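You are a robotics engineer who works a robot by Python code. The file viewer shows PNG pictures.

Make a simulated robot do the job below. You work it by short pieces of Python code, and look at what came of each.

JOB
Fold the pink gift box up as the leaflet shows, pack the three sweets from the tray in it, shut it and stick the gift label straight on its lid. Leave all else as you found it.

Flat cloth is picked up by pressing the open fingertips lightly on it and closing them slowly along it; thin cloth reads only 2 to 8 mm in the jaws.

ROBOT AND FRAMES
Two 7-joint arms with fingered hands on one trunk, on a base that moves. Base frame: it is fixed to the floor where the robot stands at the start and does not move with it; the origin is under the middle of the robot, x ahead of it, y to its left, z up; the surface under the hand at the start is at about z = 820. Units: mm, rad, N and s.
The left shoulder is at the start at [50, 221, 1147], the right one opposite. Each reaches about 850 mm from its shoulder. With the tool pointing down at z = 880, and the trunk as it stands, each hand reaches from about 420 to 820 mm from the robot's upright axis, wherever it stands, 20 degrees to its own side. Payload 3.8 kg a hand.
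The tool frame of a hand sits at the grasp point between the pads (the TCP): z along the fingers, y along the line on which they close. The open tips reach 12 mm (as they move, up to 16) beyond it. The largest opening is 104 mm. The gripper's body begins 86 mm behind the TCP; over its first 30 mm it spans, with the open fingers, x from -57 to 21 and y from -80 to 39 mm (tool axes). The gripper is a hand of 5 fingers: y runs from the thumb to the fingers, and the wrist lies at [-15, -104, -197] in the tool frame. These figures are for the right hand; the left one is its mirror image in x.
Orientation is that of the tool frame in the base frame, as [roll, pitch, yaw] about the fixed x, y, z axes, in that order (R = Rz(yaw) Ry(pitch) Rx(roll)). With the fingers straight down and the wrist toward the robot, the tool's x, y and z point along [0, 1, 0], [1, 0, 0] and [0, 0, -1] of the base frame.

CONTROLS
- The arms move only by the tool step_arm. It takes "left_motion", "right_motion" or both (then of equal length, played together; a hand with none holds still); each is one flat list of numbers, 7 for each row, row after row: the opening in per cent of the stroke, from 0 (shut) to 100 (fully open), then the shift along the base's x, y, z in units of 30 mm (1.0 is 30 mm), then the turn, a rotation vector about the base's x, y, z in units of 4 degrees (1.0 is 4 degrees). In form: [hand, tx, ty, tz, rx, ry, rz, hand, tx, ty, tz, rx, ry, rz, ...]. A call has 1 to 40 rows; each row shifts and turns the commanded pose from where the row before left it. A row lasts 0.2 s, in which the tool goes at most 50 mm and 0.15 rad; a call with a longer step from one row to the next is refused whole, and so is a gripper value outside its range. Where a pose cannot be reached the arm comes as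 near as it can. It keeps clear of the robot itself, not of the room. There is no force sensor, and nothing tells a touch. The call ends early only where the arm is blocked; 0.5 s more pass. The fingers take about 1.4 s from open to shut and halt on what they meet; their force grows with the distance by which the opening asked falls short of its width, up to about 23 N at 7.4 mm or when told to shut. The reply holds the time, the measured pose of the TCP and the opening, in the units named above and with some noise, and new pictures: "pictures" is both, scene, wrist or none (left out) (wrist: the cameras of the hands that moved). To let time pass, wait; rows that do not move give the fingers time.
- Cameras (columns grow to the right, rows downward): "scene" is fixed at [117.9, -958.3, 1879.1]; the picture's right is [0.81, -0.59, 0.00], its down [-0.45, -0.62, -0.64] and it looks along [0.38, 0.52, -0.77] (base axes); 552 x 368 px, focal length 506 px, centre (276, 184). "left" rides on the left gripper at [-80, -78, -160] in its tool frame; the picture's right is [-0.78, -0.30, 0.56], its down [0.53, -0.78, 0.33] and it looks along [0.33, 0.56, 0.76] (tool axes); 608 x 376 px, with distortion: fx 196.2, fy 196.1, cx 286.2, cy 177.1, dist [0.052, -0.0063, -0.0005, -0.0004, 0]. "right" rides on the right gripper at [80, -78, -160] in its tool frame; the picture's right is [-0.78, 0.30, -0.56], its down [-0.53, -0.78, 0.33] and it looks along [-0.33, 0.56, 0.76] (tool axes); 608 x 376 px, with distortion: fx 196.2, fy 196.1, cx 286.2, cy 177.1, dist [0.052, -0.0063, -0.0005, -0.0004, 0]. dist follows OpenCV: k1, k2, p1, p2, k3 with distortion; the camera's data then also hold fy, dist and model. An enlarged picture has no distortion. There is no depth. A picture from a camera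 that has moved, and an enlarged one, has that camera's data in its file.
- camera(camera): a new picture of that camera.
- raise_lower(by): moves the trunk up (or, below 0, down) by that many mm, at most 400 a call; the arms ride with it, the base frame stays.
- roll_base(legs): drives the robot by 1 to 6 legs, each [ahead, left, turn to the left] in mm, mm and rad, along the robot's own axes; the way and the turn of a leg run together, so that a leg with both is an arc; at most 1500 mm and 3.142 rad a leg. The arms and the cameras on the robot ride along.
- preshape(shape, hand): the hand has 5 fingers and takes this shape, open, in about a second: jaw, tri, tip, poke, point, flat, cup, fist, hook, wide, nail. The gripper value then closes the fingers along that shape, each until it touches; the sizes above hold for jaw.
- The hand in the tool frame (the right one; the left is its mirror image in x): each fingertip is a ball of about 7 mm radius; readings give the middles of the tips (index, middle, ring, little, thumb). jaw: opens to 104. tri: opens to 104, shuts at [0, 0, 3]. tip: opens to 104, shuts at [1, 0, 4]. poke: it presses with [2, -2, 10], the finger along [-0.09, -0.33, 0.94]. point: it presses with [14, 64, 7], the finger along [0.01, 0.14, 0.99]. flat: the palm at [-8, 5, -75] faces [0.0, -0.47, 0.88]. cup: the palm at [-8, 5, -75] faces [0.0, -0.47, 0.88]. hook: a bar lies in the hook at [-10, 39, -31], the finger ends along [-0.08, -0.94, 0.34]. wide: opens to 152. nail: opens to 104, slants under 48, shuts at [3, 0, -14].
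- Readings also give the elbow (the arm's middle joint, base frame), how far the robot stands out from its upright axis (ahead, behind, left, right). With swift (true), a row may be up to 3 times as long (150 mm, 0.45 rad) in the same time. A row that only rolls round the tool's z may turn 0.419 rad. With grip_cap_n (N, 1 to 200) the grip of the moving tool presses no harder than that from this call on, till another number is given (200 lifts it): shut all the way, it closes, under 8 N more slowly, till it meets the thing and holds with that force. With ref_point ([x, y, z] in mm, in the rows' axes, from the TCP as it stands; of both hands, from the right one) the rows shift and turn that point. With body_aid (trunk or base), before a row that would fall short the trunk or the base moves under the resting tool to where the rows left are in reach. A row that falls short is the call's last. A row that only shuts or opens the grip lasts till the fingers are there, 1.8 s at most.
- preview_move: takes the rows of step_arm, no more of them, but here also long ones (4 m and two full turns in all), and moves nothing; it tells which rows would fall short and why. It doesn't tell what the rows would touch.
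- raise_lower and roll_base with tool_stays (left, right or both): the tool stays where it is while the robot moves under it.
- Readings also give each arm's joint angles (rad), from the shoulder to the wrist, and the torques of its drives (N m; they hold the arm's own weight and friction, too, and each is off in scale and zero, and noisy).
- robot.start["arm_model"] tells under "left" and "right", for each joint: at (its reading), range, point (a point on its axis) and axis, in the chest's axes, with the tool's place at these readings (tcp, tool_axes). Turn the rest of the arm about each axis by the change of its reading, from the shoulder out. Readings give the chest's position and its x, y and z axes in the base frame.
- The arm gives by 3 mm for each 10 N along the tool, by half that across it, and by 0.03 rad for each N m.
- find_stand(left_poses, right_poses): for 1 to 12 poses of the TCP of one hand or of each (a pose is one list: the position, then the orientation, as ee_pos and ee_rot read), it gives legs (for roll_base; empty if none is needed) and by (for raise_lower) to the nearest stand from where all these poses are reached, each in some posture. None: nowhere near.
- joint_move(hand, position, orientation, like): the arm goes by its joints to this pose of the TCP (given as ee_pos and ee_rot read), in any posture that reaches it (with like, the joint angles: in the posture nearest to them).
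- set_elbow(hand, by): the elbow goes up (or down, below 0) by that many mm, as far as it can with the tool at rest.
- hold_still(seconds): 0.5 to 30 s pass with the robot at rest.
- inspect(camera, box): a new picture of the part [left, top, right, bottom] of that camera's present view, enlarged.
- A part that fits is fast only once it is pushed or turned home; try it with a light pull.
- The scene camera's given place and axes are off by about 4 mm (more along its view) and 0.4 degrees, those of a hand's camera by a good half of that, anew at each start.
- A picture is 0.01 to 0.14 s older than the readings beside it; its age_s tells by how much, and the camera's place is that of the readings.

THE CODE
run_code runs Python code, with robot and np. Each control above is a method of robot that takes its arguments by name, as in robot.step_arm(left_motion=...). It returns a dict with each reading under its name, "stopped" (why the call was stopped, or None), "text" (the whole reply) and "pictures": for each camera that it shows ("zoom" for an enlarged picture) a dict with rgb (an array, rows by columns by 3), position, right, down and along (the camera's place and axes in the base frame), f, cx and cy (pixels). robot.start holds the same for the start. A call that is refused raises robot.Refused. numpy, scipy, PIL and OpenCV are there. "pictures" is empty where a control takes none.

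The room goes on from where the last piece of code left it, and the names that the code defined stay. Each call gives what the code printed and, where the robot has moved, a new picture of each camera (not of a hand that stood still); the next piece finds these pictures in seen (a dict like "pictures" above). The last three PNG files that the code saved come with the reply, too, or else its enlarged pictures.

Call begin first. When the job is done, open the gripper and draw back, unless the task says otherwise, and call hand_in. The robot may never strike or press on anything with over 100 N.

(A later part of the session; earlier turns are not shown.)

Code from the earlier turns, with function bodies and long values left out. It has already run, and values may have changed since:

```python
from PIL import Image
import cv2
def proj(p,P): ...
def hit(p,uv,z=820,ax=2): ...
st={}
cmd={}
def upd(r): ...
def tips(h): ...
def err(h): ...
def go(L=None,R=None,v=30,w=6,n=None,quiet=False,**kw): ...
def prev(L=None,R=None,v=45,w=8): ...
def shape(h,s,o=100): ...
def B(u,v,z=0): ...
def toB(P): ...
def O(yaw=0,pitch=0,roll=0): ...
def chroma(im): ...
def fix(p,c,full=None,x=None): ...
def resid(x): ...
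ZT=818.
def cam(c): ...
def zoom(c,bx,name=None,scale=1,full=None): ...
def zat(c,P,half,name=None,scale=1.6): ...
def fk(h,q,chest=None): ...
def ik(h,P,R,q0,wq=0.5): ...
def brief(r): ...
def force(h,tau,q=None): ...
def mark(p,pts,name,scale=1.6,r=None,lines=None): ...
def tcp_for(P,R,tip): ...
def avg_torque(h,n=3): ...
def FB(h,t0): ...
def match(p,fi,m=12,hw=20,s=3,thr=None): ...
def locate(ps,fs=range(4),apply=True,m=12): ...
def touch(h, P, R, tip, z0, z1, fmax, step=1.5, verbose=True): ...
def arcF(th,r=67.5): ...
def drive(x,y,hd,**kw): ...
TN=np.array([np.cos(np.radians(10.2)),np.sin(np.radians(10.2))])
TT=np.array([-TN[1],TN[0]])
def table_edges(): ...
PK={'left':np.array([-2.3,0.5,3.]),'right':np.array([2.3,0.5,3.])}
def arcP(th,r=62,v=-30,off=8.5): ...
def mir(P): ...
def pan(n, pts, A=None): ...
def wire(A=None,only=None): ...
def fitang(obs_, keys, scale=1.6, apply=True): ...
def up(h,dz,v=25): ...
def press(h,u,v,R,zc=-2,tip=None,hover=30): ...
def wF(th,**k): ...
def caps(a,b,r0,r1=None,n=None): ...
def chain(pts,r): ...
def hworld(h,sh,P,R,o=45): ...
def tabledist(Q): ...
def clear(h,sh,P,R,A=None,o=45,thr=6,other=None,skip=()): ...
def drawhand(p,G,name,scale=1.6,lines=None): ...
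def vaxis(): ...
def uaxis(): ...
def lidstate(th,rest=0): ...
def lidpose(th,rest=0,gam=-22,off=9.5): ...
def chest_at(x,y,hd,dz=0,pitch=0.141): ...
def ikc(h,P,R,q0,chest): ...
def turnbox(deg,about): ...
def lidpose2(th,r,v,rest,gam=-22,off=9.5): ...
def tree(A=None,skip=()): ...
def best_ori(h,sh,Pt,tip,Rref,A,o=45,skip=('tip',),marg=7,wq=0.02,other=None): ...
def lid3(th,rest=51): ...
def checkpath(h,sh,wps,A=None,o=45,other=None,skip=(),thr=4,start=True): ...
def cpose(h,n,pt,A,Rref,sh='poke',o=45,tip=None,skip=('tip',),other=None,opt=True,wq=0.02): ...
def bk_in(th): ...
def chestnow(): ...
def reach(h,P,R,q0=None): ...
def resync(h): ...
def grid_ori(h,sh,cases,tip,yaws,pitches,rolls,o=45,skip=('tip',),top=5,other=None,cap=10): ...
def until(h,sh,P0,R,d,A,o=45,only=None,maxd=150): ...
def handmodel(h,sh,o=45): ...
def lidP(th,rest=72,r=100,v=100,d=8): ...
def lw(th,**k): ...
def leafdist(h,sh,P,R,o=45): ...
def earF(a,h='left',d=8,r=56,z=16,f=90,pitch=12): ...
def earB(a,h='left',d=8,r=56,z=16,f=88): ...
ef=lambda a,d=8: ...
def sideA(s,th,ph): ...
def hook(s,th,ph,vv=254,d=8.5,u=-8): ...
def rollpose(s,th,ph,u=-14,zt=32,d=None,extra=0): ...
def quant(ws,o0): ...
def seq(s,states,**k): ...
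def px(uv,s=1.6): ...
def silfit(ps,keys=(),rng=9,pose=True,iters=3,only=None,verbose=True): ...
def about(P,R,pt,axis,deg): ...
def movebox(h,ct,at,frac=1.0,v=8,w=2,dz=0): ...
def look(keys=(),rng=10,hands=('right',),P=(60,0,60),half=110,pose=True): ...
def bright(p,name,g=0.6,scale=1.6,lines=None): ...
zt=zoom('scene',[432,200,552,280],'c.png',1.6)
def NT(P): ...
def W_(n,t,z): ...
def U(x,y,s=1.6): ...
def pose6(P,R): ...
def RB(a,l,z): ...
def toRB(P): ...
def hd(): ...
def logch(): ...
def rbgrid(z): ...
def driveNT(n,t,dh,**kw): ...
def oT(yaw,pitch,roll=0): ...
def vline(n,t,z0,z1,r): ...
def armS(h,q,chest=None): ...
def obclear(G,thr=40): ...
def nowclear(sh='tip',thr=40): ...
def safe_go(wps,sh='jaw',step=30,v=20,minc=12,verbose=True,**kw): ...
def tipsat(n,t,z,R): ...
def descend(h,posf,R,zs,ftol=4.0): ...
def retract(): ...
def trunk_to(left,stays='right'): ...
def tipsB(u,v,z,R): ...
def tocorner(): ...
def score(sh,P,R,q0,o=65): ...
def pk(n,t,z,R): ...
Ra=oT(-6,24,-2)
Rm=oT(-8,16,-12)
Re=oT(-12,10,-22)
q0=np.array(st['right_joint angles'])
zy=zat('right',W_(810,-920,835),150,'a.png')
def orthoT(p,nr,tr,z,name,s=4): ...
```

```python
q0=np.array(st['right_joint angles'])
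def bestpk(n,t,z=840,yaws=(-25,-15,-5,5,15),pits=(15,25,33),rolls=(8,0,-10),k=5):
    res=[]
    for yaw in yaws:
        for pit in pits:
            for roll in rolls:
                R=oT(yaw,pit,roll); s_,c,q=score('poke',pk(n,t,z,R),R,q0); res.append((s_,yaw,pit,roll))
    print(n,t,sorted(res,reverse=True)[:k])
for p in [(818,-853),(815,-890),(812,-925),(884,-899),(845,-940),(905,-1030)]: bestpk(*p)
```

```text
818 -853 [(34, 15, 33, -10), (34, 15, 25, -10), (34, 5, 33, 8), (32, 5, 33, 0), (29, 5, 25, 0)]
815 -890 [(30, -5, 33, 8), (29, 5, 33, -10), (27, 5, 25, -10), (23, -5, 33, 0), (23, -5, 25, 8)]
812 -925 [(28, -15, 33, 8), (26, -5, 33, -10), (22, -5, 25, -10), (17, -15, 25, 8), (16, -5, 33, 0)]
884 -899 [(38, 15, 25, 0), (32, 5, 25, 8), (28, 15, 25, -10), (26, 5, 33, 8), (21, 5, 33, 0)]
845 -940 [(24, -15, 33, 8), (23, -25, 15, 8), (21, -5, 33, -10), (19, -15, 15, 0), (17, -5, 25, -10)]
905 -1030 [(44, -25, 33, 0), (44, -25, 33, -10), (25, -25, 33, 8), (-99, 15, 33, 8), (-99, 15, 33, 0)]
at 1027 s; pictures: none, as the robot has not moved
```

```python
Ra=oT(5,28,0); Rm=oT(-1,28,-3); Re=oT(-7,28,-9)
G=hworld('right','poke',pk(818,-853,830,Re),Re); print({k:round((v[:,2]-v[:,3]).min()) for k,v in G.items()})
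ok=safe_go([(pk(788,-930,868,Rm),oT(-8,16,-12)),(pk(815,-885,868,Rm),Rm),(pk(818,-852.5,862,Ra),Ra)],sh='poke')
zc=descend('right',lambda z: pk(818,-852.5,z,Ra),Ra,[848,844,842,840.5,839,837.5],ftol=1.8)
print(NT(tips('right')[0]))
zy=zat('right',W_(818,-865,835),70,'a.png')
```

```text
{'palm': 900, 'wrist': 899, 'cam': 902, 'index': 840, 'tip': 822, 'thumb': 841, 'curl': 855}
[ 786. -932.  872.] elbow [ 305. -858. 1040.] chest z 930.5 q4 1.381 {'cam:leaflet': 37, 'fore:candles': 26}
[ 812. -885.  874.] elbow [ 299. -876.  993.] chest z 930.5 q4 1.45 {'fore:candles': 24}
[ 816. -854.  866.] elbow [ 302. -882.  972.] chest z 930.6 q4 1.459 {'fore:candles': 32}
844 F [-0.8  -0.33 -0.07] err [-0.25  1.68  1.49] tips z [845.1 882.6]
842 F [-1.    0.28  0.26] err [0.35 1.78 1.39] tips z [843.  880.5]
840.5 F [-0.73 -1.04 -0.2 ] err [0.45 0.68 0.89] tips z [841.  878.5]
839 F [ 1.36  0.06 -0.28] err [ 0.55 -0.12  2.69] tips z [841.3 878.8]
837.5 F [ 0.46 -0.37  1.61] err [-0.05  0.68  1.39] tips z [838.5 876. ]
[ 818. -852.  839.]
at 1036 s; pictures: scene, right, a.png
```

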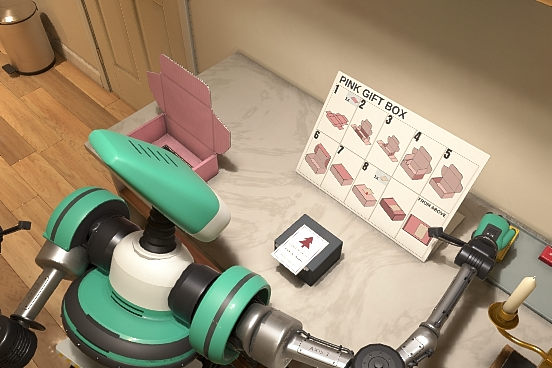

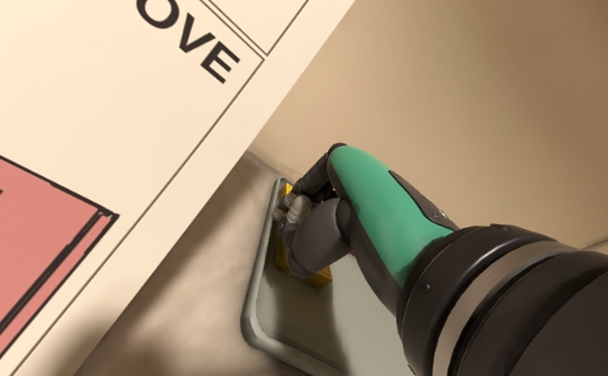

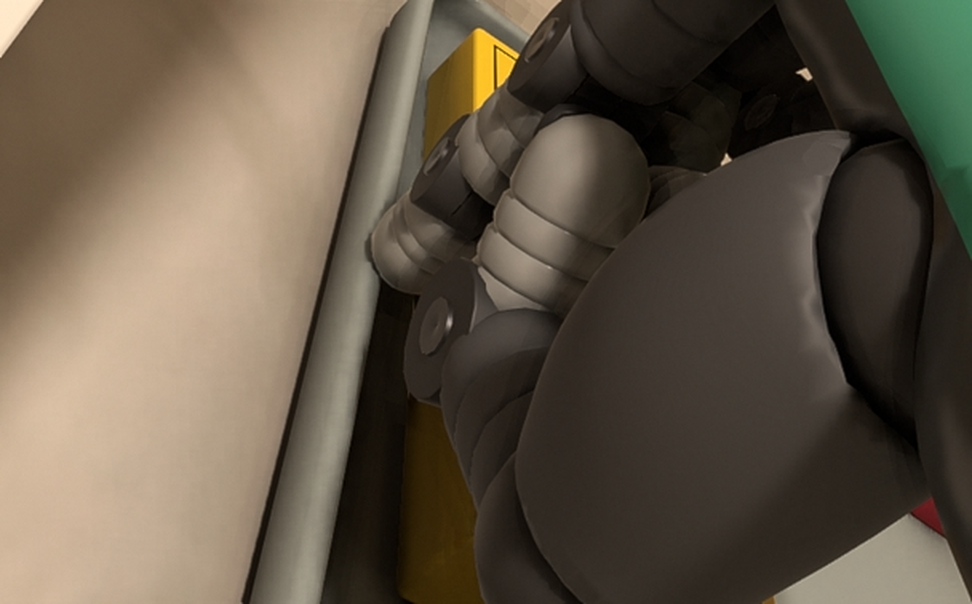

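```python
go(R=[(pk(818,-857,836,Ra),Ra),(pk(818,-862,834.5,Ra),Ra)],v=3,quiet=True)
safe_go([(pk(815,-890,834.5,Rm),Rm)],sh='poke',v=6,step=20)
print(NT(tips('right')[0]))
zy=zat('right',W_(825,-895,835),130,'a.png')
t1=zoom('scene',[432,200,552,280],'b.png',1.6)
```

```text
[ 813. -891.  838.] elbow [ 299. -877.  987.] chest z 929.1 q4 1.461 {'cam:leaflet': 24, 'fore:candles': 32}
[ 814. -888.  835.]
at 1039 s; pictures: scene, right, a.png, b.png
```

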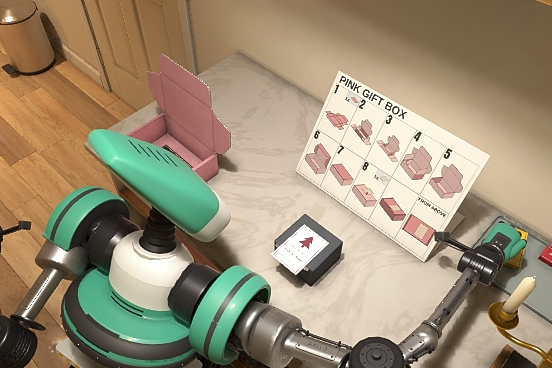

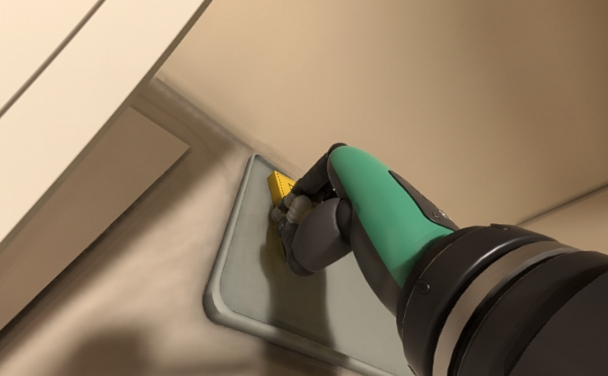

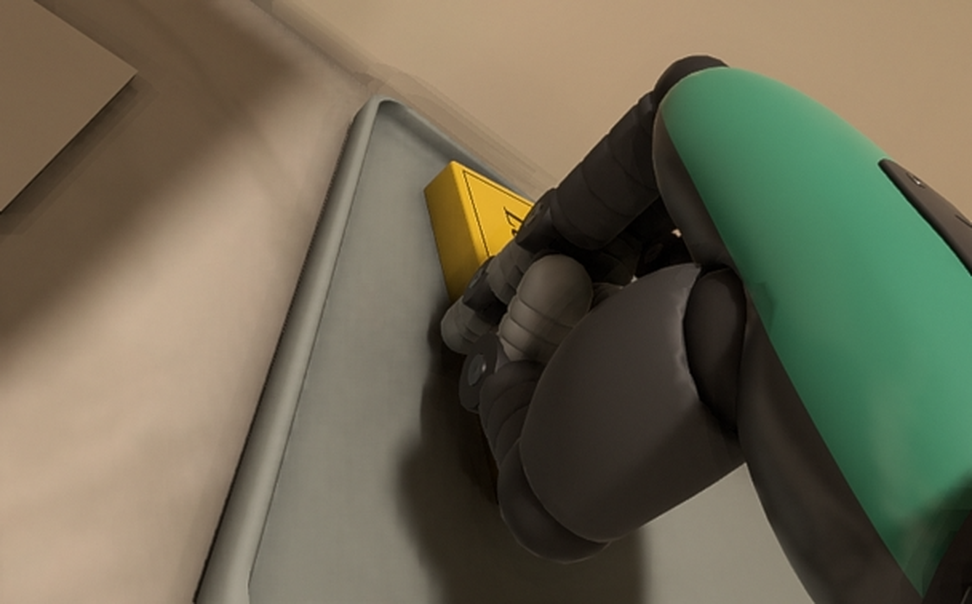

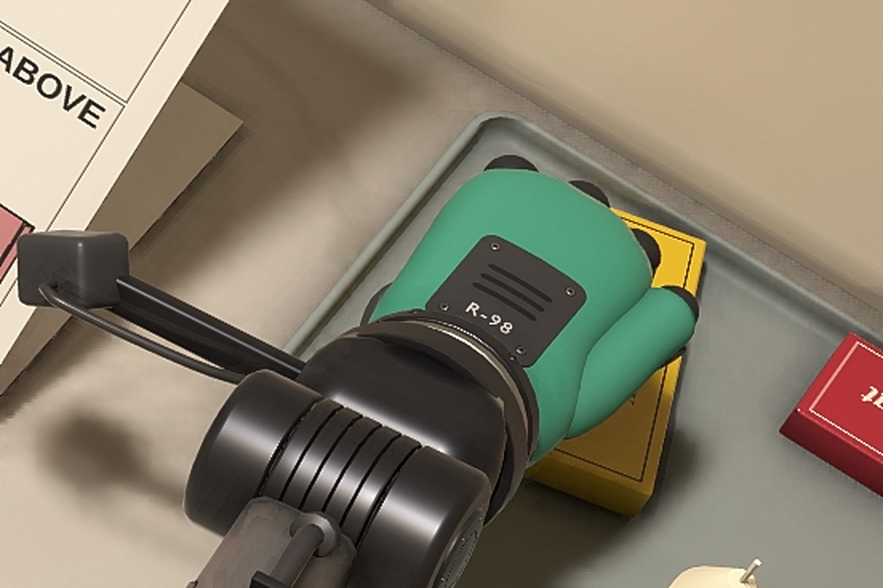

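```python
safe_go([(pk(811,-921,834.5,Re),Re)],sh='poke',v=6,step=16)
Rv=oT(-12,18,-8)
safe_go([(pk(803,-914,842,Re),Re),(pk(790,-935,900,Rv),Rv),(pk(725,-915,930,Rv),Rv)],sh='poke',v=12)
zy=zat('right',W_(825,-945,835),90,'a.png')
orthoT(zy,(720,930),(-1060,-830),836,'b.png',3.2)
```

```text
[ 809. -922.  839.] elbow [ 303. -865. 1028.] chest z 929.8 q4 1.478 {'cam:leaflet': 18, 'fore:candles': 29}
[ 800. -915.  844.] elbow [ 295. -865. 1033.] chest z 929.8 q4 1.536 {'cam:leaflet': 24, 'fore:candles': 33}
[ 788. -936.  903.] elbow [ 307. -850. 1056.] chest z 930.3 q4 1.344 {'fore:candles': 25}
[ 723. -916.  932.] elbow [ 238. -848. 1078.] chest z 929.6 q4 1.611 {}
at 1047 s; pictures: scene, right, a.png, b.png
```

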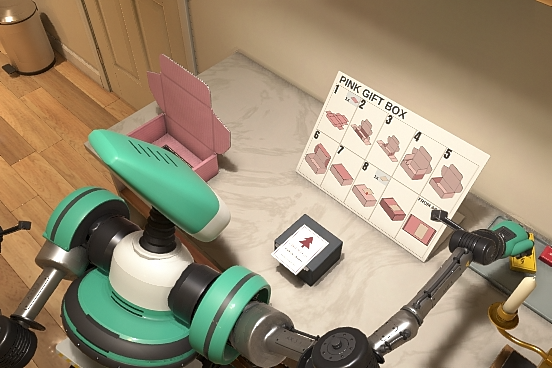

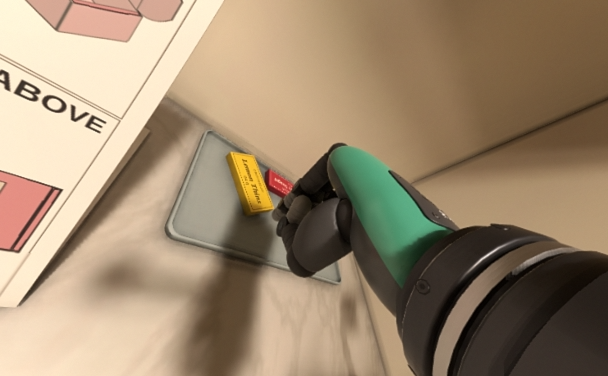

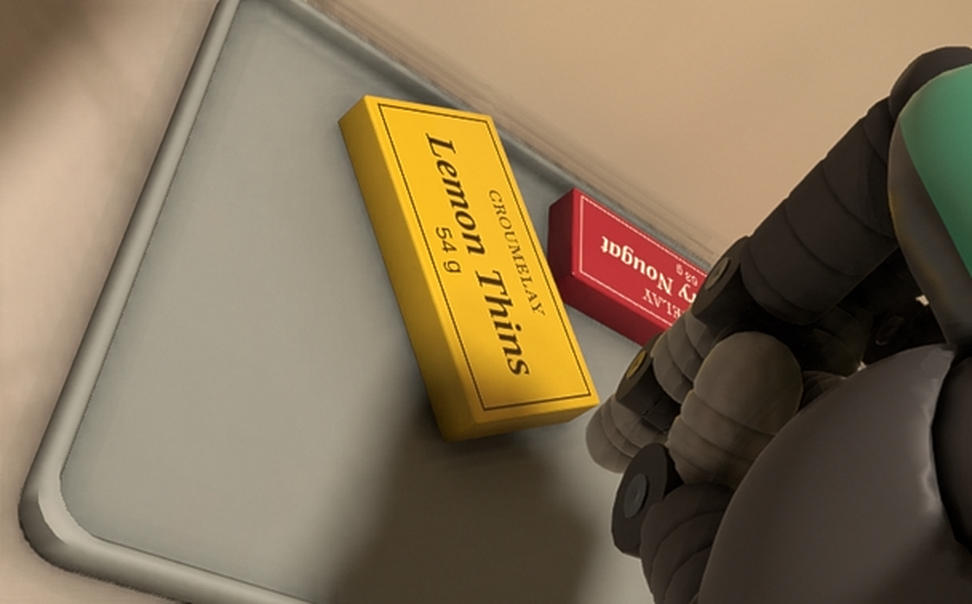

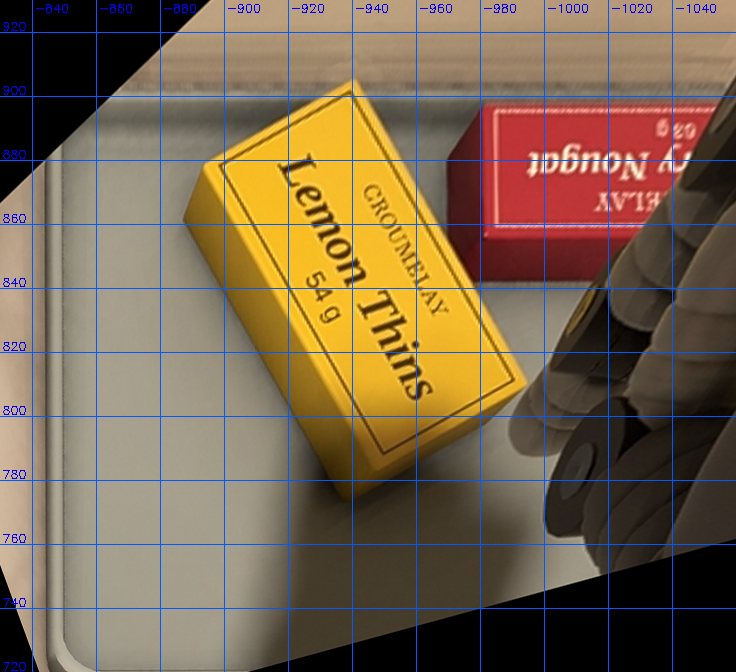

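```python
q0=np.array(st['right_joint angles'])
for p in [(895,-898),(875,-909),(855,-921),(833,-934)]: bestpk(*p,z=835,yaws=(-15,-8,0,8,16),pits=(22,28),rolls=(10,5,0,-6,-12))
```

```text
895 -898 [(44, 8, 28, 10), (40, 16, 28, 0), (40, 16, 28, -6), (38, 8, 22, 5), (37, 8, 28, 5)]
875 -909 [(33, 16, 28, 5), (33, 8, 22, 10), (32, 16, 22, -6), (31, 8, 22, 5), (29, 16, 22, -12)]
855 -921 [(32, 16, 22, 0), (27, 8, 22, 10), (24, 16, 28, 10), (21, 8, 22, 5), (20, 16, 28, 5)]
833 -934 [(20, 8, 22, 10), (19, 16, 22, 0), (19, 0, 28, -12), (19, -15, 28, 5), (18, -15, 28, 10)]
at 1047 s; pictures: none, as the robot has not moved
```

```python
PP=[((895,-898),oT(10,26,3)),((875,-909),oT(7,25,0)),((855,-921),oT(2,26,-5)),((833,-934),oT(-4,27,-9))]
for p,R in PP: print(score('poke',pk(*p,835,R),R,q0)[:2])
R1=PP[0][1]
ok=safe_go([(pk(800,-905,890,oT(0,25,-2)),oT(0,25,-2)),(pk(870,-900,870,R1),R1),(pk(895,-897,858,R1),R1)],sh='poke',v=15)
if ok:
    zc=descend('right',lambda z: pk(895.5,-897,z,R1),R1,[850,845,841,838,835.5],ftol=2.5)
    print(NT(tips('right')[0]))
zy=zat('right',W_(880,-900,835),70,'a.png')
```

```text
(39, {'cam:leaflet': 39, 'upper:dispenser': 48, 'upper:table': 49, 'fore:candles': 46})
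(26, {'cam:leaflet': 35, 'upper:table': 55, 'fore:candles': 26})
(19, {'wrist:candles': 53, 'cam:leaflet': 26, 'fore:candles': 19})
(19, {'wrist:candles': 48, 'cam:leaflet': 20, 'fore:candles': 19})
HALT before [ 773. -910.  906.] {'fore:candles': 11} 0.0
at 1048 s; pictures: scene, right, a.png
```

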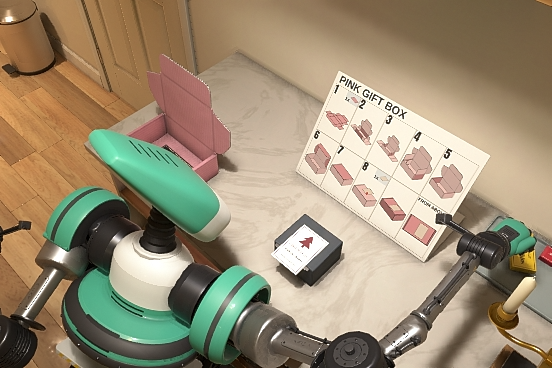

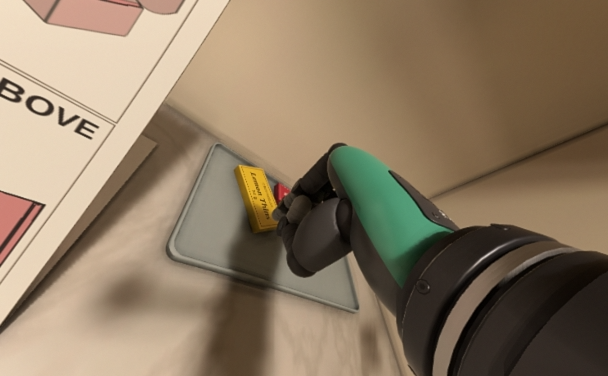

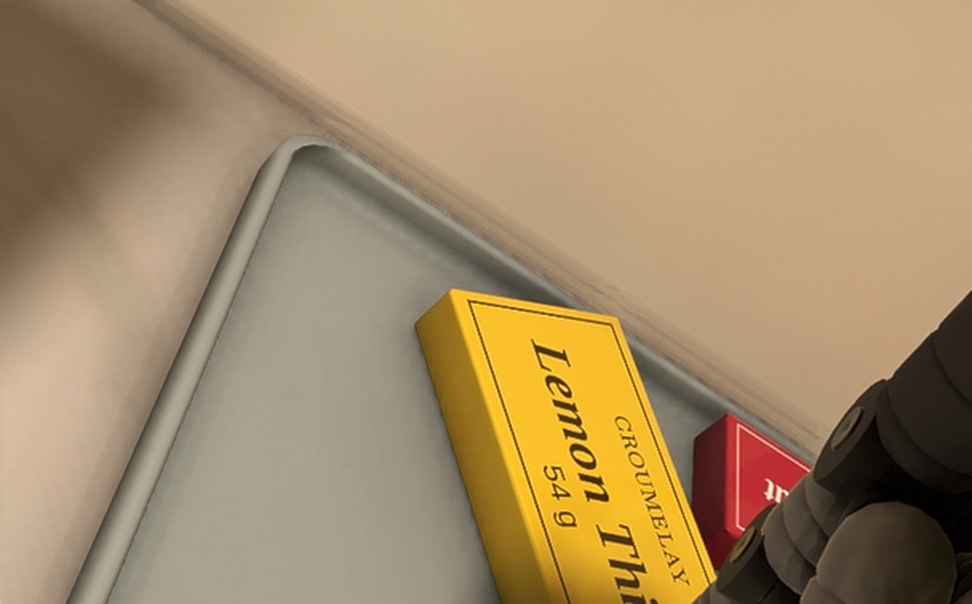

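```python
print(NT(cmd['right'][0]),nowclear('poke'))
Ra=oT(-6,23,-3); Rb_=oT(6,26,0)
ok=safe_go([(pk(765,-890,875,Ra),Ra),(pk(830,-872,864,Rb_),Rb_),(pk(880,-890,860,R1),R1),(pk(895,-897,856,R1),R1)],sh='poke',v=15)
if ok:
    zc=descend('right',lambda z: pk(895.5,-897,z,R1),R1,[850,845,841,838,835.5],ftol=2.5)
    print(NT(tips('right')[0]))
zy=zat('right',W_(880,-900,835),70,'a.png')
```

```text
[ 748. -913.  920.] {'wrist:candles': 35, 'fore:candles': 25}
[ 764. -892.  879.] elbow [ 261. -865. 1045.] chest z 929.5 q4 1.616 {'wrist:candles': 37, 'fore:candles': 29}
[ 829. -874.  867.] elbow [ 325. -875.  979.] chest z 929.5 q4 1.285 {'wrist:candles': 38, 'cam:leaflet': 36, 'fore:candles': 17}
[ 880. -894.  862.] elbow [ 393. -833.  978.] chest z 929.5 q4 0.787 {'cam:leaflet': 33, 'index:wall': 28, 'tip:wall': 39, 'curl:wall': 21, 'fore:candles': 25}
[ 893. -900.  860.] elbow [ 422. -816.  969.] chest z 924.4 q4 0.599 {'palm:wall': 27, 'cam:leaflet': 37, 'index:wall': 15, 'tip:wall': 25, 'curl:wall': 7}
845 F [ 1.02 -0.19  0.19] err [ 0.23 -0.17  1.25] tips z [846.2 884.3]
841 F [0.22 0.72 0.13] err [-1.67  0.83  1.75] tips z [842.7 880.7]
838 F [ 2.26 -0.23 -0.52] err [-0.67  1.13 -0.65] tips z [837.3 875.3]
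835.5 F [-2.16  0.2   1.  ] err [0.23 0.23 0.25] tips z [835.7 873.7]
[ 895. -897.  836.]
at 1060 s; pictures: scene, right, a.png
```

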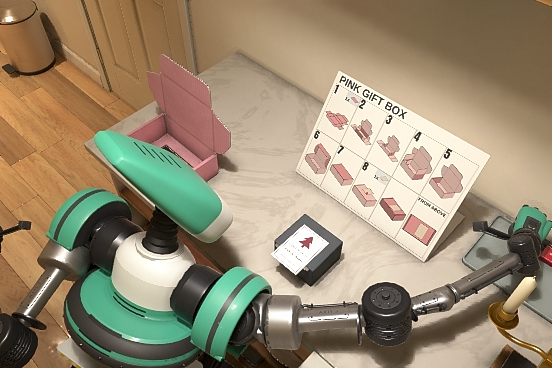

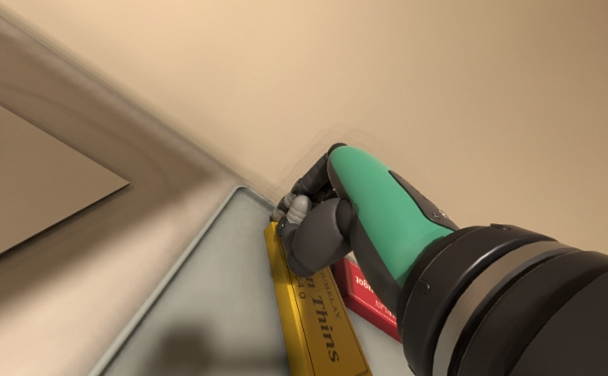

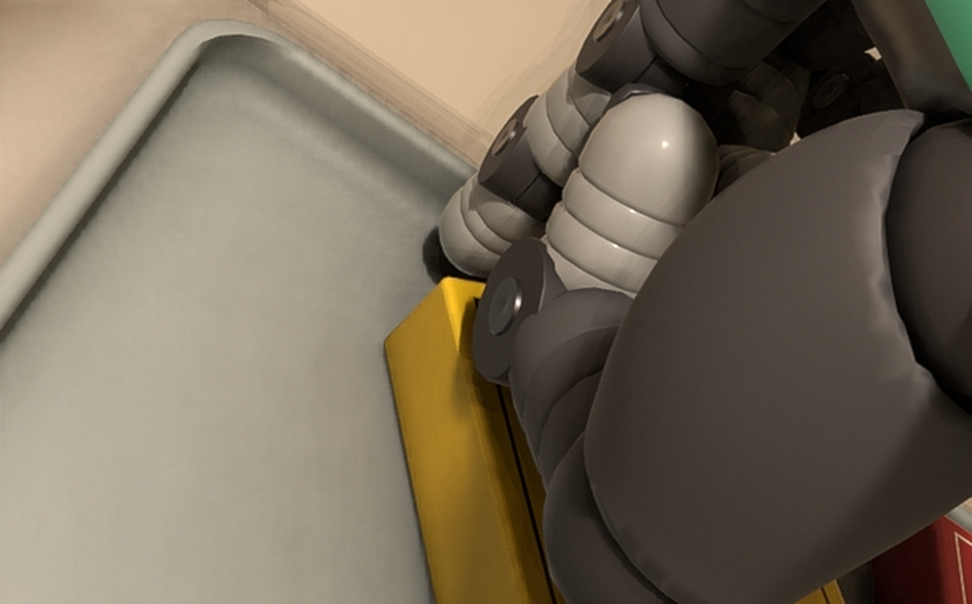

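```python
ok=safe_go([(pk(*p,834.5,R),R) for p,R in PP[1:]],sh='poke',v=6,step=14)
print(NT(tips('right')[0]))
zy=zat('right',W_(815,-960,835),150,'a.png')
t1=zoom('scene',[432,200,552,280],'b.png',1.6)
```

```text
[ 874. -911.  838.] elbow [ 386. -846.  969.] chest z 930.2 q4 0.857 {'cam:leaflet': 34, 'index:wall': 33, 'curl:wall': 26, 'fore:candles': 28}
[ 852. -922.  838.] elbow [ 350. -865.  969.] chest z 930.3 q4 1.107 {'cam:leaflet': 25, 'fore:candles': 21}
[ 832. -935.  838.] elbow [ 324. -878.  945.] chest z 930.4 q4 1.292 {'cam:leaflet': 21, 'fore:candles': 24}
[ 833. -933.  835.]
at 1065 s; pictures: scene, right, a.png, b.png
```

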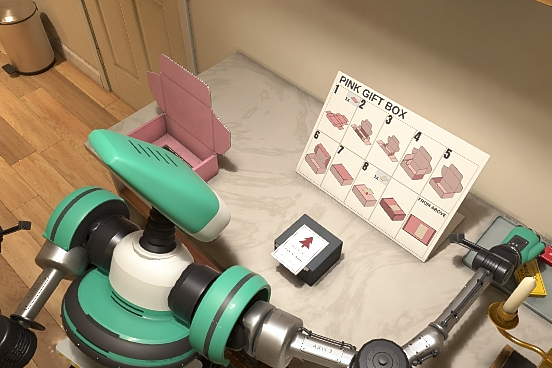

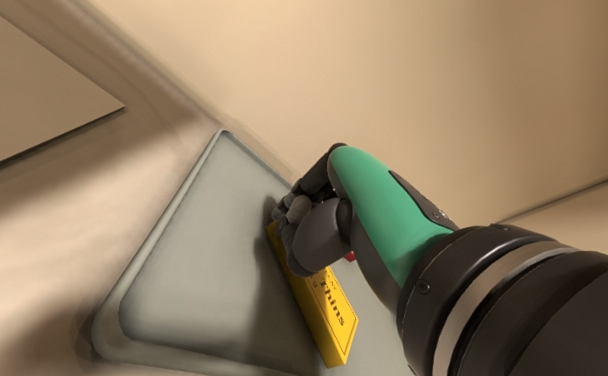

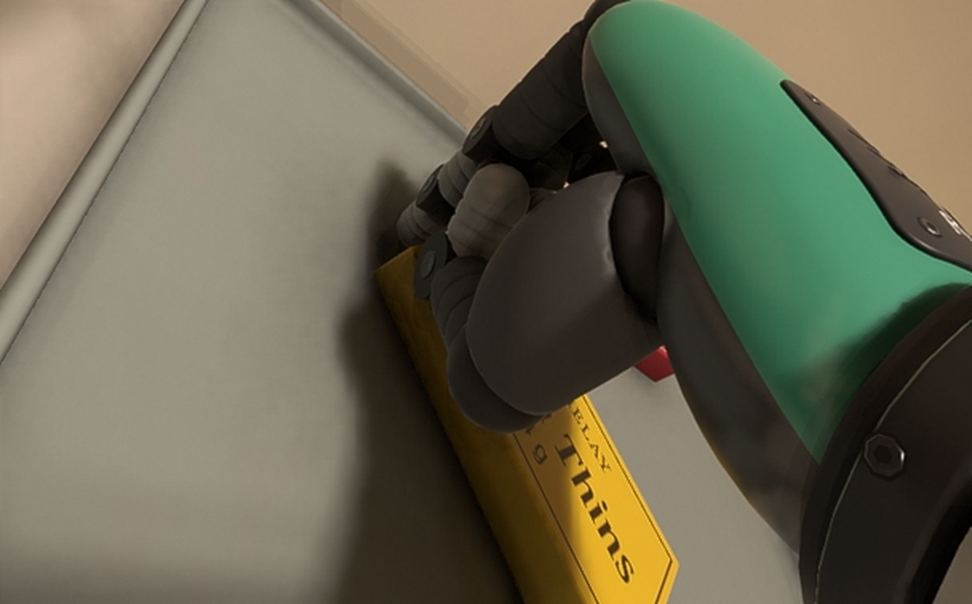

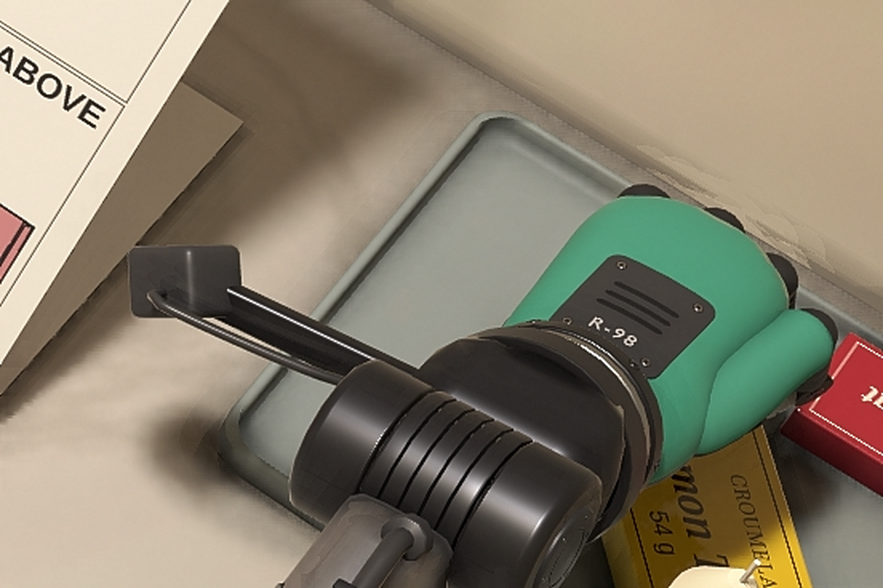

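```python
Re=PP[-1][1]; Rv=oT(-14,18,-6)
ok=safe_go([(pk(837,-930,842,Re),Re),(pk(830,-935,868,Re),Re)],sh='poke',v=10)
r=upd(robot.set_elbow(hand='right',by=110)); print(NT(st['right_elbow']),nowclear('poke'))
ok=safe_go([(pk(785,-945,895,Rv),Rv),(pk(735,-925,925,Rv),Rv)],sh='poke',v=12)
shape('right','tip',66)
zy=zat('right',W_(805,-985,835),100,'a.png')
orthoT(zy,(720,930),(-1090,-860),836,'b.png',3.2)
```

```text
[ 833. -931.  845.] elbow [ 324. -879.  955.] chest z 930.4 q4 1.285 {'cam:leaflet': 18, 'fore:candles': 25}
[ 826. -936.  872.] elbow [ 321. -878.  953.] chest z 930.4 q4 1.274 {'wrist:candles': 34, 'cam:leaflet': 34, 'fore:candles': 15}
[ 332. -834. 1060.] {'wrist:candles': 34, 'cam:leaflet': 33, 'fore:candles': 20}
[ 784. -947.  898.] elbow [ 322. -803. 1111.] chest z 931.0 q4 1.337 {'wrist:candles': 39, 'fore:candles': 35}
[ 733. -925.  927.] elbow [ 259. -807. 1123.] chest z 930.7 q4 1.56 {}
at 1075 s; pictures: scene, right, a.png, b.png
```

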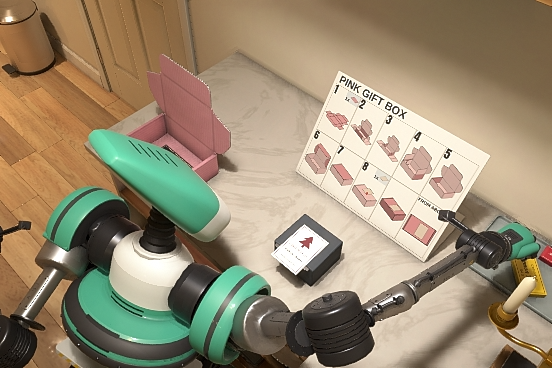

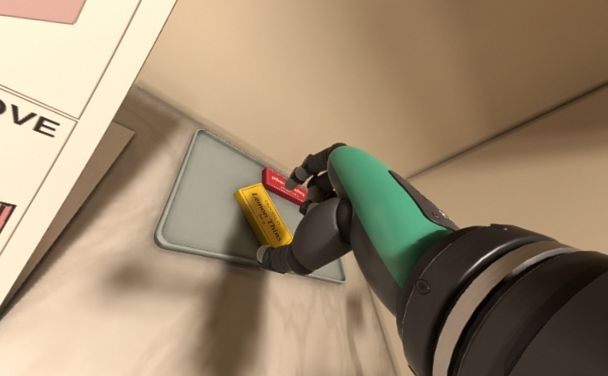

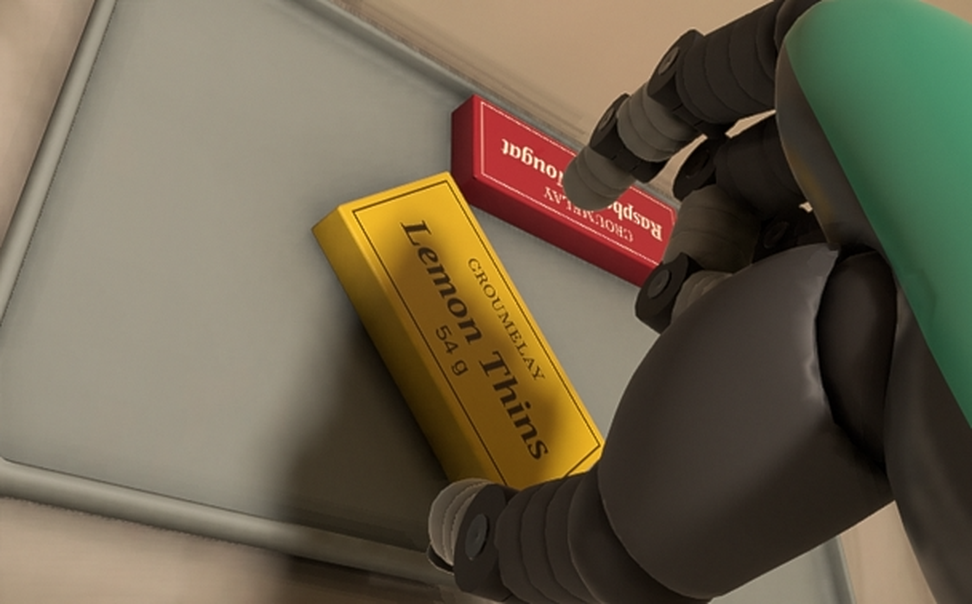

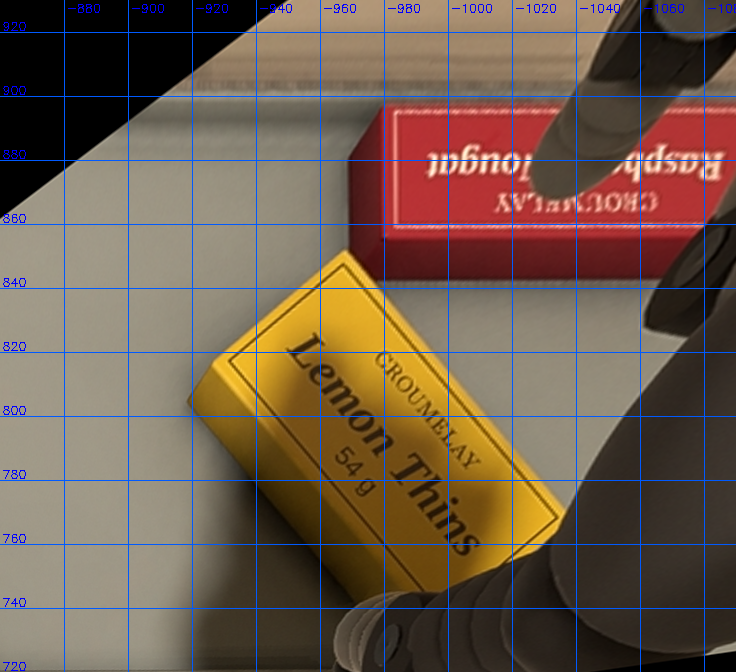

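```python
Ry=oT(-49.9,0,0); q0=np.array(st['right_joint angles'])
for z in (880,833): print(score('jaw',tipsat(792.7,-982.3,z,Ry),Ry,q0)[:2])
Rmid=oT(-32,8,-3)
ok=safe_go([(tipsat(765,-965,900,Rmid),Rmid),(tipsat(792.7,-982.3,870,Ry),Ry),(tipsat(792.7,-982.3,850,Ry),Ry)],v=15)
if ok:
    print(NT(tips('right')[[0,4]]),st['right_gripper_width'])
    descend('right',lambda z: tipsat(792.7,-982.3,z,Ry),Ry,[844,838,835,833,831.5,830],ftol=2.5)
zy=zat('right',W_(793,-982,835),120,'a.png')
```

```text
(57, {'cam:leaflet': 57})
(55, {'cam:leaflet': 55})
[ 765. -962.  905.] elbow [ 337. -800. 1100.] chest z 930.2 q4 1.189 {}
[ 791. -982.  874.] elbow [ 412. -776. 1057.] chest z 929.1 q4 0.745 {}
[ 791. -982.  854.] elbow [ 412. -779. 1059.] chest z 929.1 q4 0.808 {}
[[  817. -1013.   850.]
 [  764.  -949.   851.]] 71.4
838 F [-0.34  0.57  1.  ] err [-0.54 -0.38  0.6 ] tips z [838.2 839.2]
835 F [ 1.48  0.06 -0.61] err [-0.64  0.32 -1.2 ] tips z [833.4 834.4]
833 F [-0.63  0.92  0.74] err [-0.74 -0.28  0.1 ] tips z [832.7 833.7]
831.5 F [ 1.61 -0.62 -0.61] err [-1.74  0.42  1.2 ] tips z [832.3 833.3]
830 F [ 0.02 -0.65  1.78] err [-2.54  1.52  1.1 ] tips z [830.7 831.7]
at 1086 s; pictures: scene, right, a.png
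```

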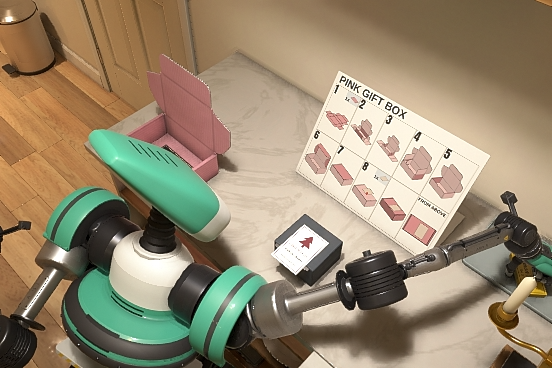

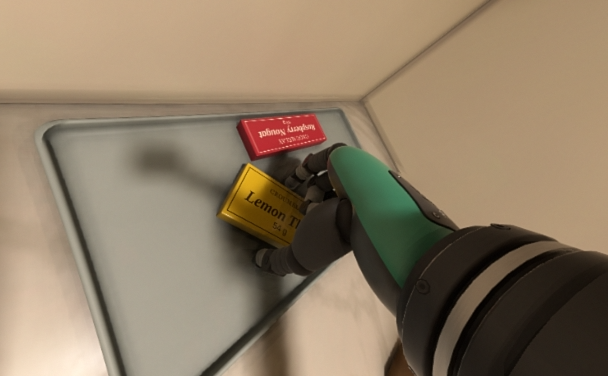

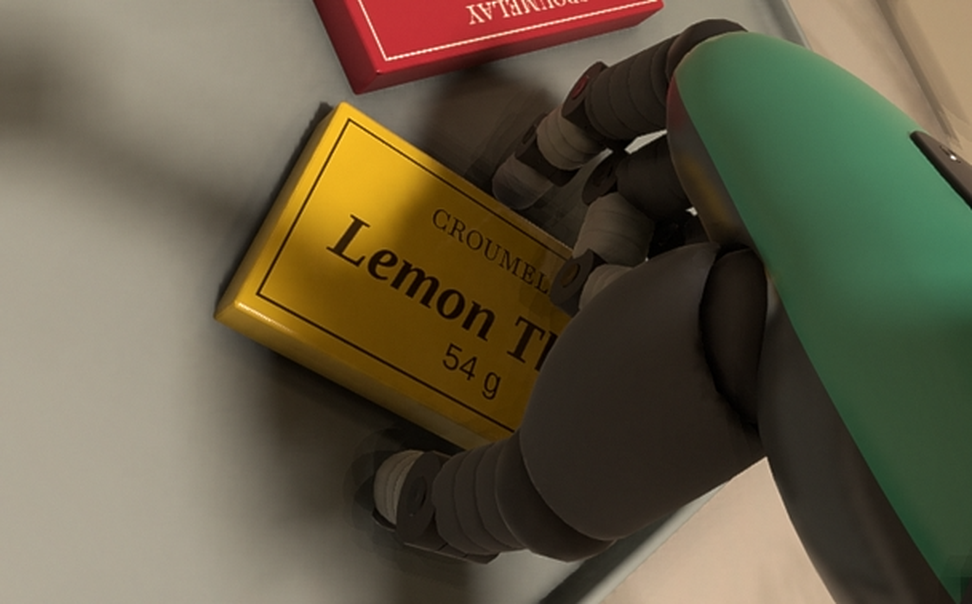

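```python
go(R=[(tipsat(792.7,-982.3,832.0,Ry),Ry)],quiet=True)
go(R=[(None,None,0)],quiet=True,grip_cap_n=12); upd(robot.hold_still(seconds=0.5))
print(st['right_gripper_width'],st['right_fingertips'][0],st['right_fingertips'][4])
up('right',12,v=5); up('right',25,v=8); print(st['right_gripper_width'])
zy=zat('right',W_(793,-982,870),130,'a.png')
if st['right_gripper_width']>45:
    ok=safe_go([(W_(765,-970,885),oT(-40,0,0)),(W_(718,-930,900),oT(-24,0,0)),(W_(660,-880,915),oT(-14,0,0)),(W_(580,-800,950),oT(-8,0,0))],v=15)
    print(ok,st['right_gripper_width'],st['right_joint angles'])
```

```text
49.0 [0.0, 30.2, 4.5] [-0.6, -34.9, 3.2]
48.9
[ 764. -970.  885.] elbow [ 366. -798. 1081.] chest z 929.1 q4 0.998 {}
[ 716. -929.  900.] elbow [ 292. -824. 1096.] chest z 929.7 q4 1.339 {'fore:candles': 34}
[ 657. -878.  916.] elbow [ 224. -832. 1101.] chest z 930.6 q4 1.639 {}
[ 578. -798.  950.] elbow [ 157. -850. 1068.] chest z 931.1 q4 1.969 {}
True 47.7 [1.244, 2.32, -0.436, 1.969, 2.0, -1.166, 0.391]
at 1100 s; pictures: scene, right, a.png
```

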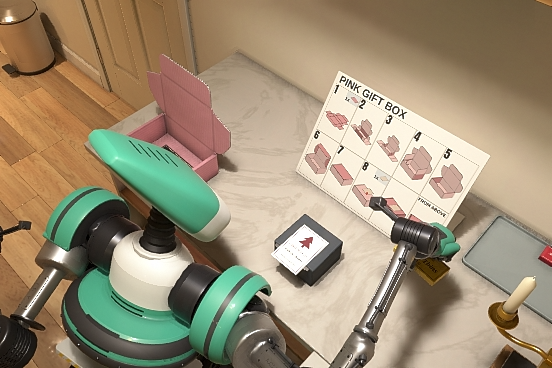

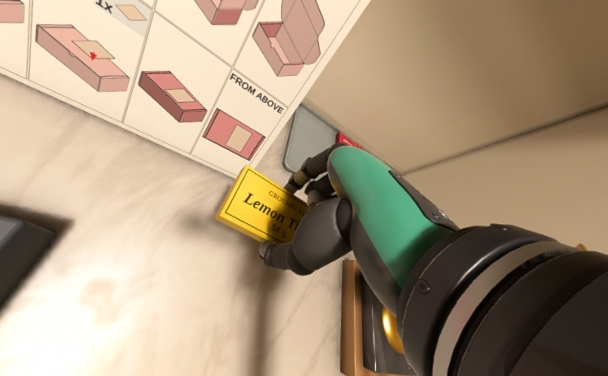

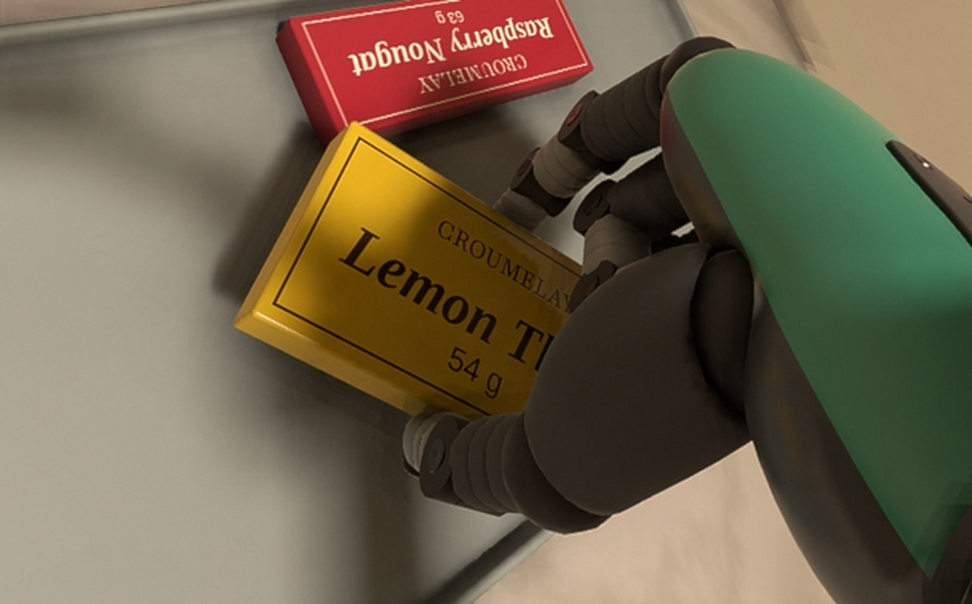

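```python
def tobox():
    trunk_to(-225); up('right',15)
    driveNT(-100,-385,12); driveNT(-100,20,12)
    print('w',st['right_gripper_width'],NT(st['right_ee_pos']))
tobox()
Rp=O(0,0,0)
wp=[(tipsB(-25,-150,135,Rp),Rp),(tipsB(-6,-2,120,Rp),Rp),(tipsB(5,-2,70,Rp),Rp),(tipsB(5,-2,40,Rp),Rp)]
checkpath('right','jaw',wp,o=66,thr=8); prev(R=wp)
go(R=wp[:2],v=18,quiet=True)
ps=look(keys=['Bk'],hands=('right',)); print(st['right_gripper_width'])
```

```text
trunk None [-225.0, 232.0] elbow [ 171. -903. 1230.]
['clock: 1107.1', 'trunk travel left (down, up): [-225.0, 232.0]', 'robot x, y, heading: [-27.7, -394.8, 0.387]', 'chest position: [-19.1, -392.1, 1151.7]']
at [ -97. -384.] 12.0 stopped None
['clock: 1110.3', 'trunk travel left (down, up): [-225.0, 232.0]', 'robot x, y, heading: [-101.8, -1.8, 0.38]', 'chest position: [-91.1, 0.4, 1152.7]']
at [-100.   16.] 11.6 stopped None
w 47.6 [ 434. -365.  965.]
path right clear
every row is in reach
right fingertips at the last pose, as now bent (base frame): [[476.0, -21.0, 858.0], [445.0, -34.0, 920.0], [446.0, -52.0, 928.0], [447.0, -63.0, 933.0], [412.0, -32.0, 859.0]]
fit n 267 med 0.96 shift [-0.5  1. ] turn -0.1 {'Bk': 82.0} [439.62 -23.33] 9.23
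cN 117.5 cT 249.2
47.6
at 1115 s; pictures: scene, right, left, a.png, b.png
```

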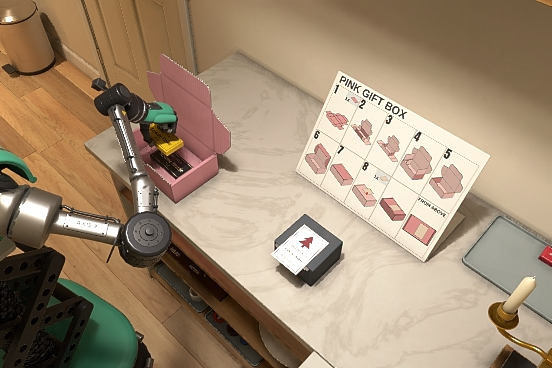

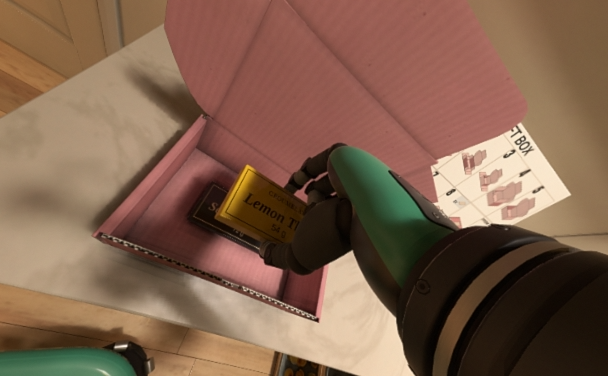

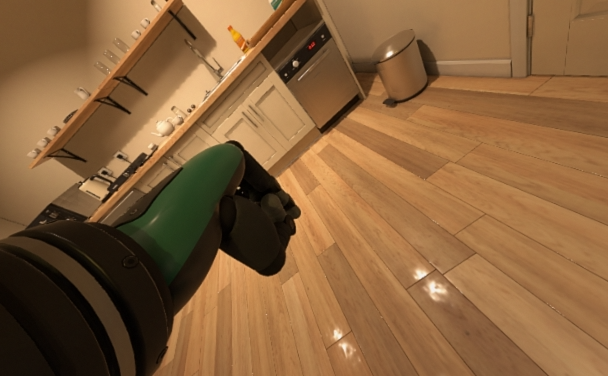

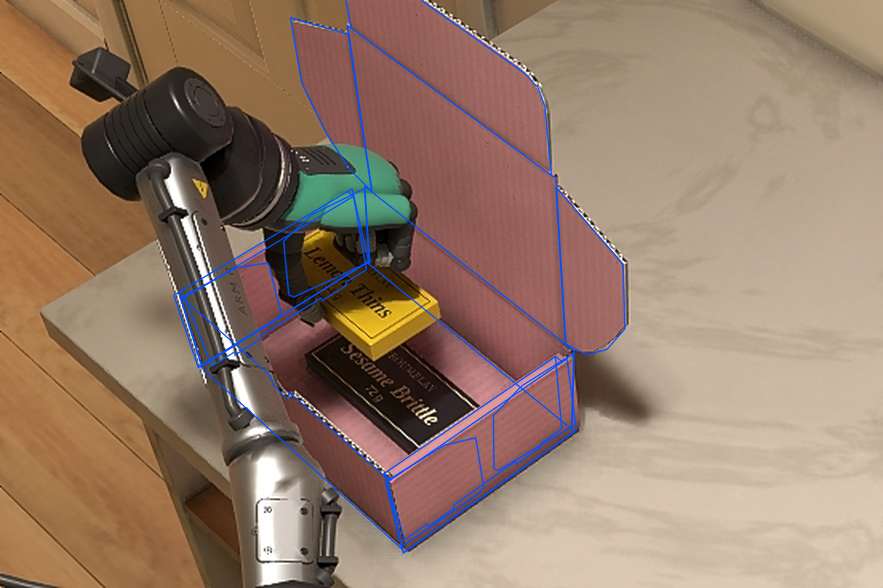

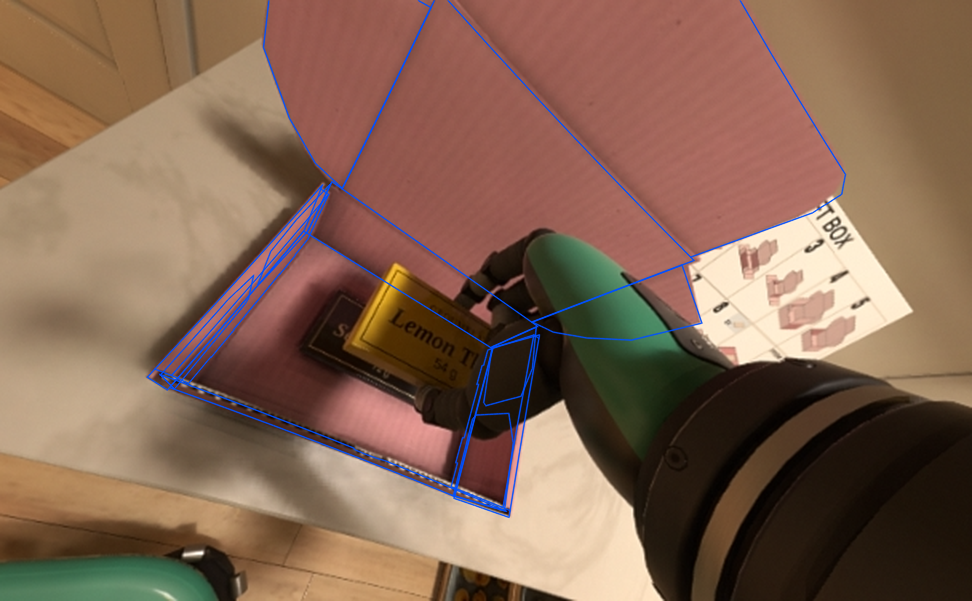

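```python
print('black corners',toB(hit(ps[0],U(306,355),ZT+14.5)),toB(hit(ps[0],U(479,404),ZT+14.5)),toB(hit(ps[1],U(338,291),ZT+14.5)),toB(hit(ps[1],U(300,346),ZT+14.5)))
go(R=wp[2:],v=15,quiet=True)
descend('right',lambda z: tipsB(5,-2,z,Rp),Rp,[34,29,27,25.5,24,22.5],ftol=2.5)
go(R=[(None,None,64)],quiet=True); upd(robot.hold_still(seconds=0.5))
go(R=[(tipsB(5,-2,60,Rp),Rp),(tipsB(-10,-2,125,Rp),Rp)],v=15,quiet=True)
mark(cam('right'),[],'c.png')
go(R=[(tipsB(-25,-150,140,Rp),Rp),(tipsB(-20,-270,150,Rp),Rp)],quiet=True)
zat('scene',B(0,0,30),70,'a.png')
```

```text
black corners [-19.83  59.86  14.5 ] [ 36.61 -61.46  14.5 ] [33.54 63.74 14.5 ] [-20.75  65.03  14.5 ]
29 F [ 0.41 -0.66  0.11] err [ 0.3  -0.29  1.2 ] tips z [847.4 849.4]
27 F [-1.52 -0.95  2.23] err [ 0.   -0.49  0.  ] tips z [844.2 846.2]
25.5 F [ 1.08 -0.37  0.04] err [ 0.8  -0.29  0.8 ] tips z [843.5 845.5]
24 F [-0.54 -1.71  3.86] err [0.3  0.21 2.  ] tips z [843.3 845.1]
at 1127 s; pictures: scene, right, c.png, a.png
```

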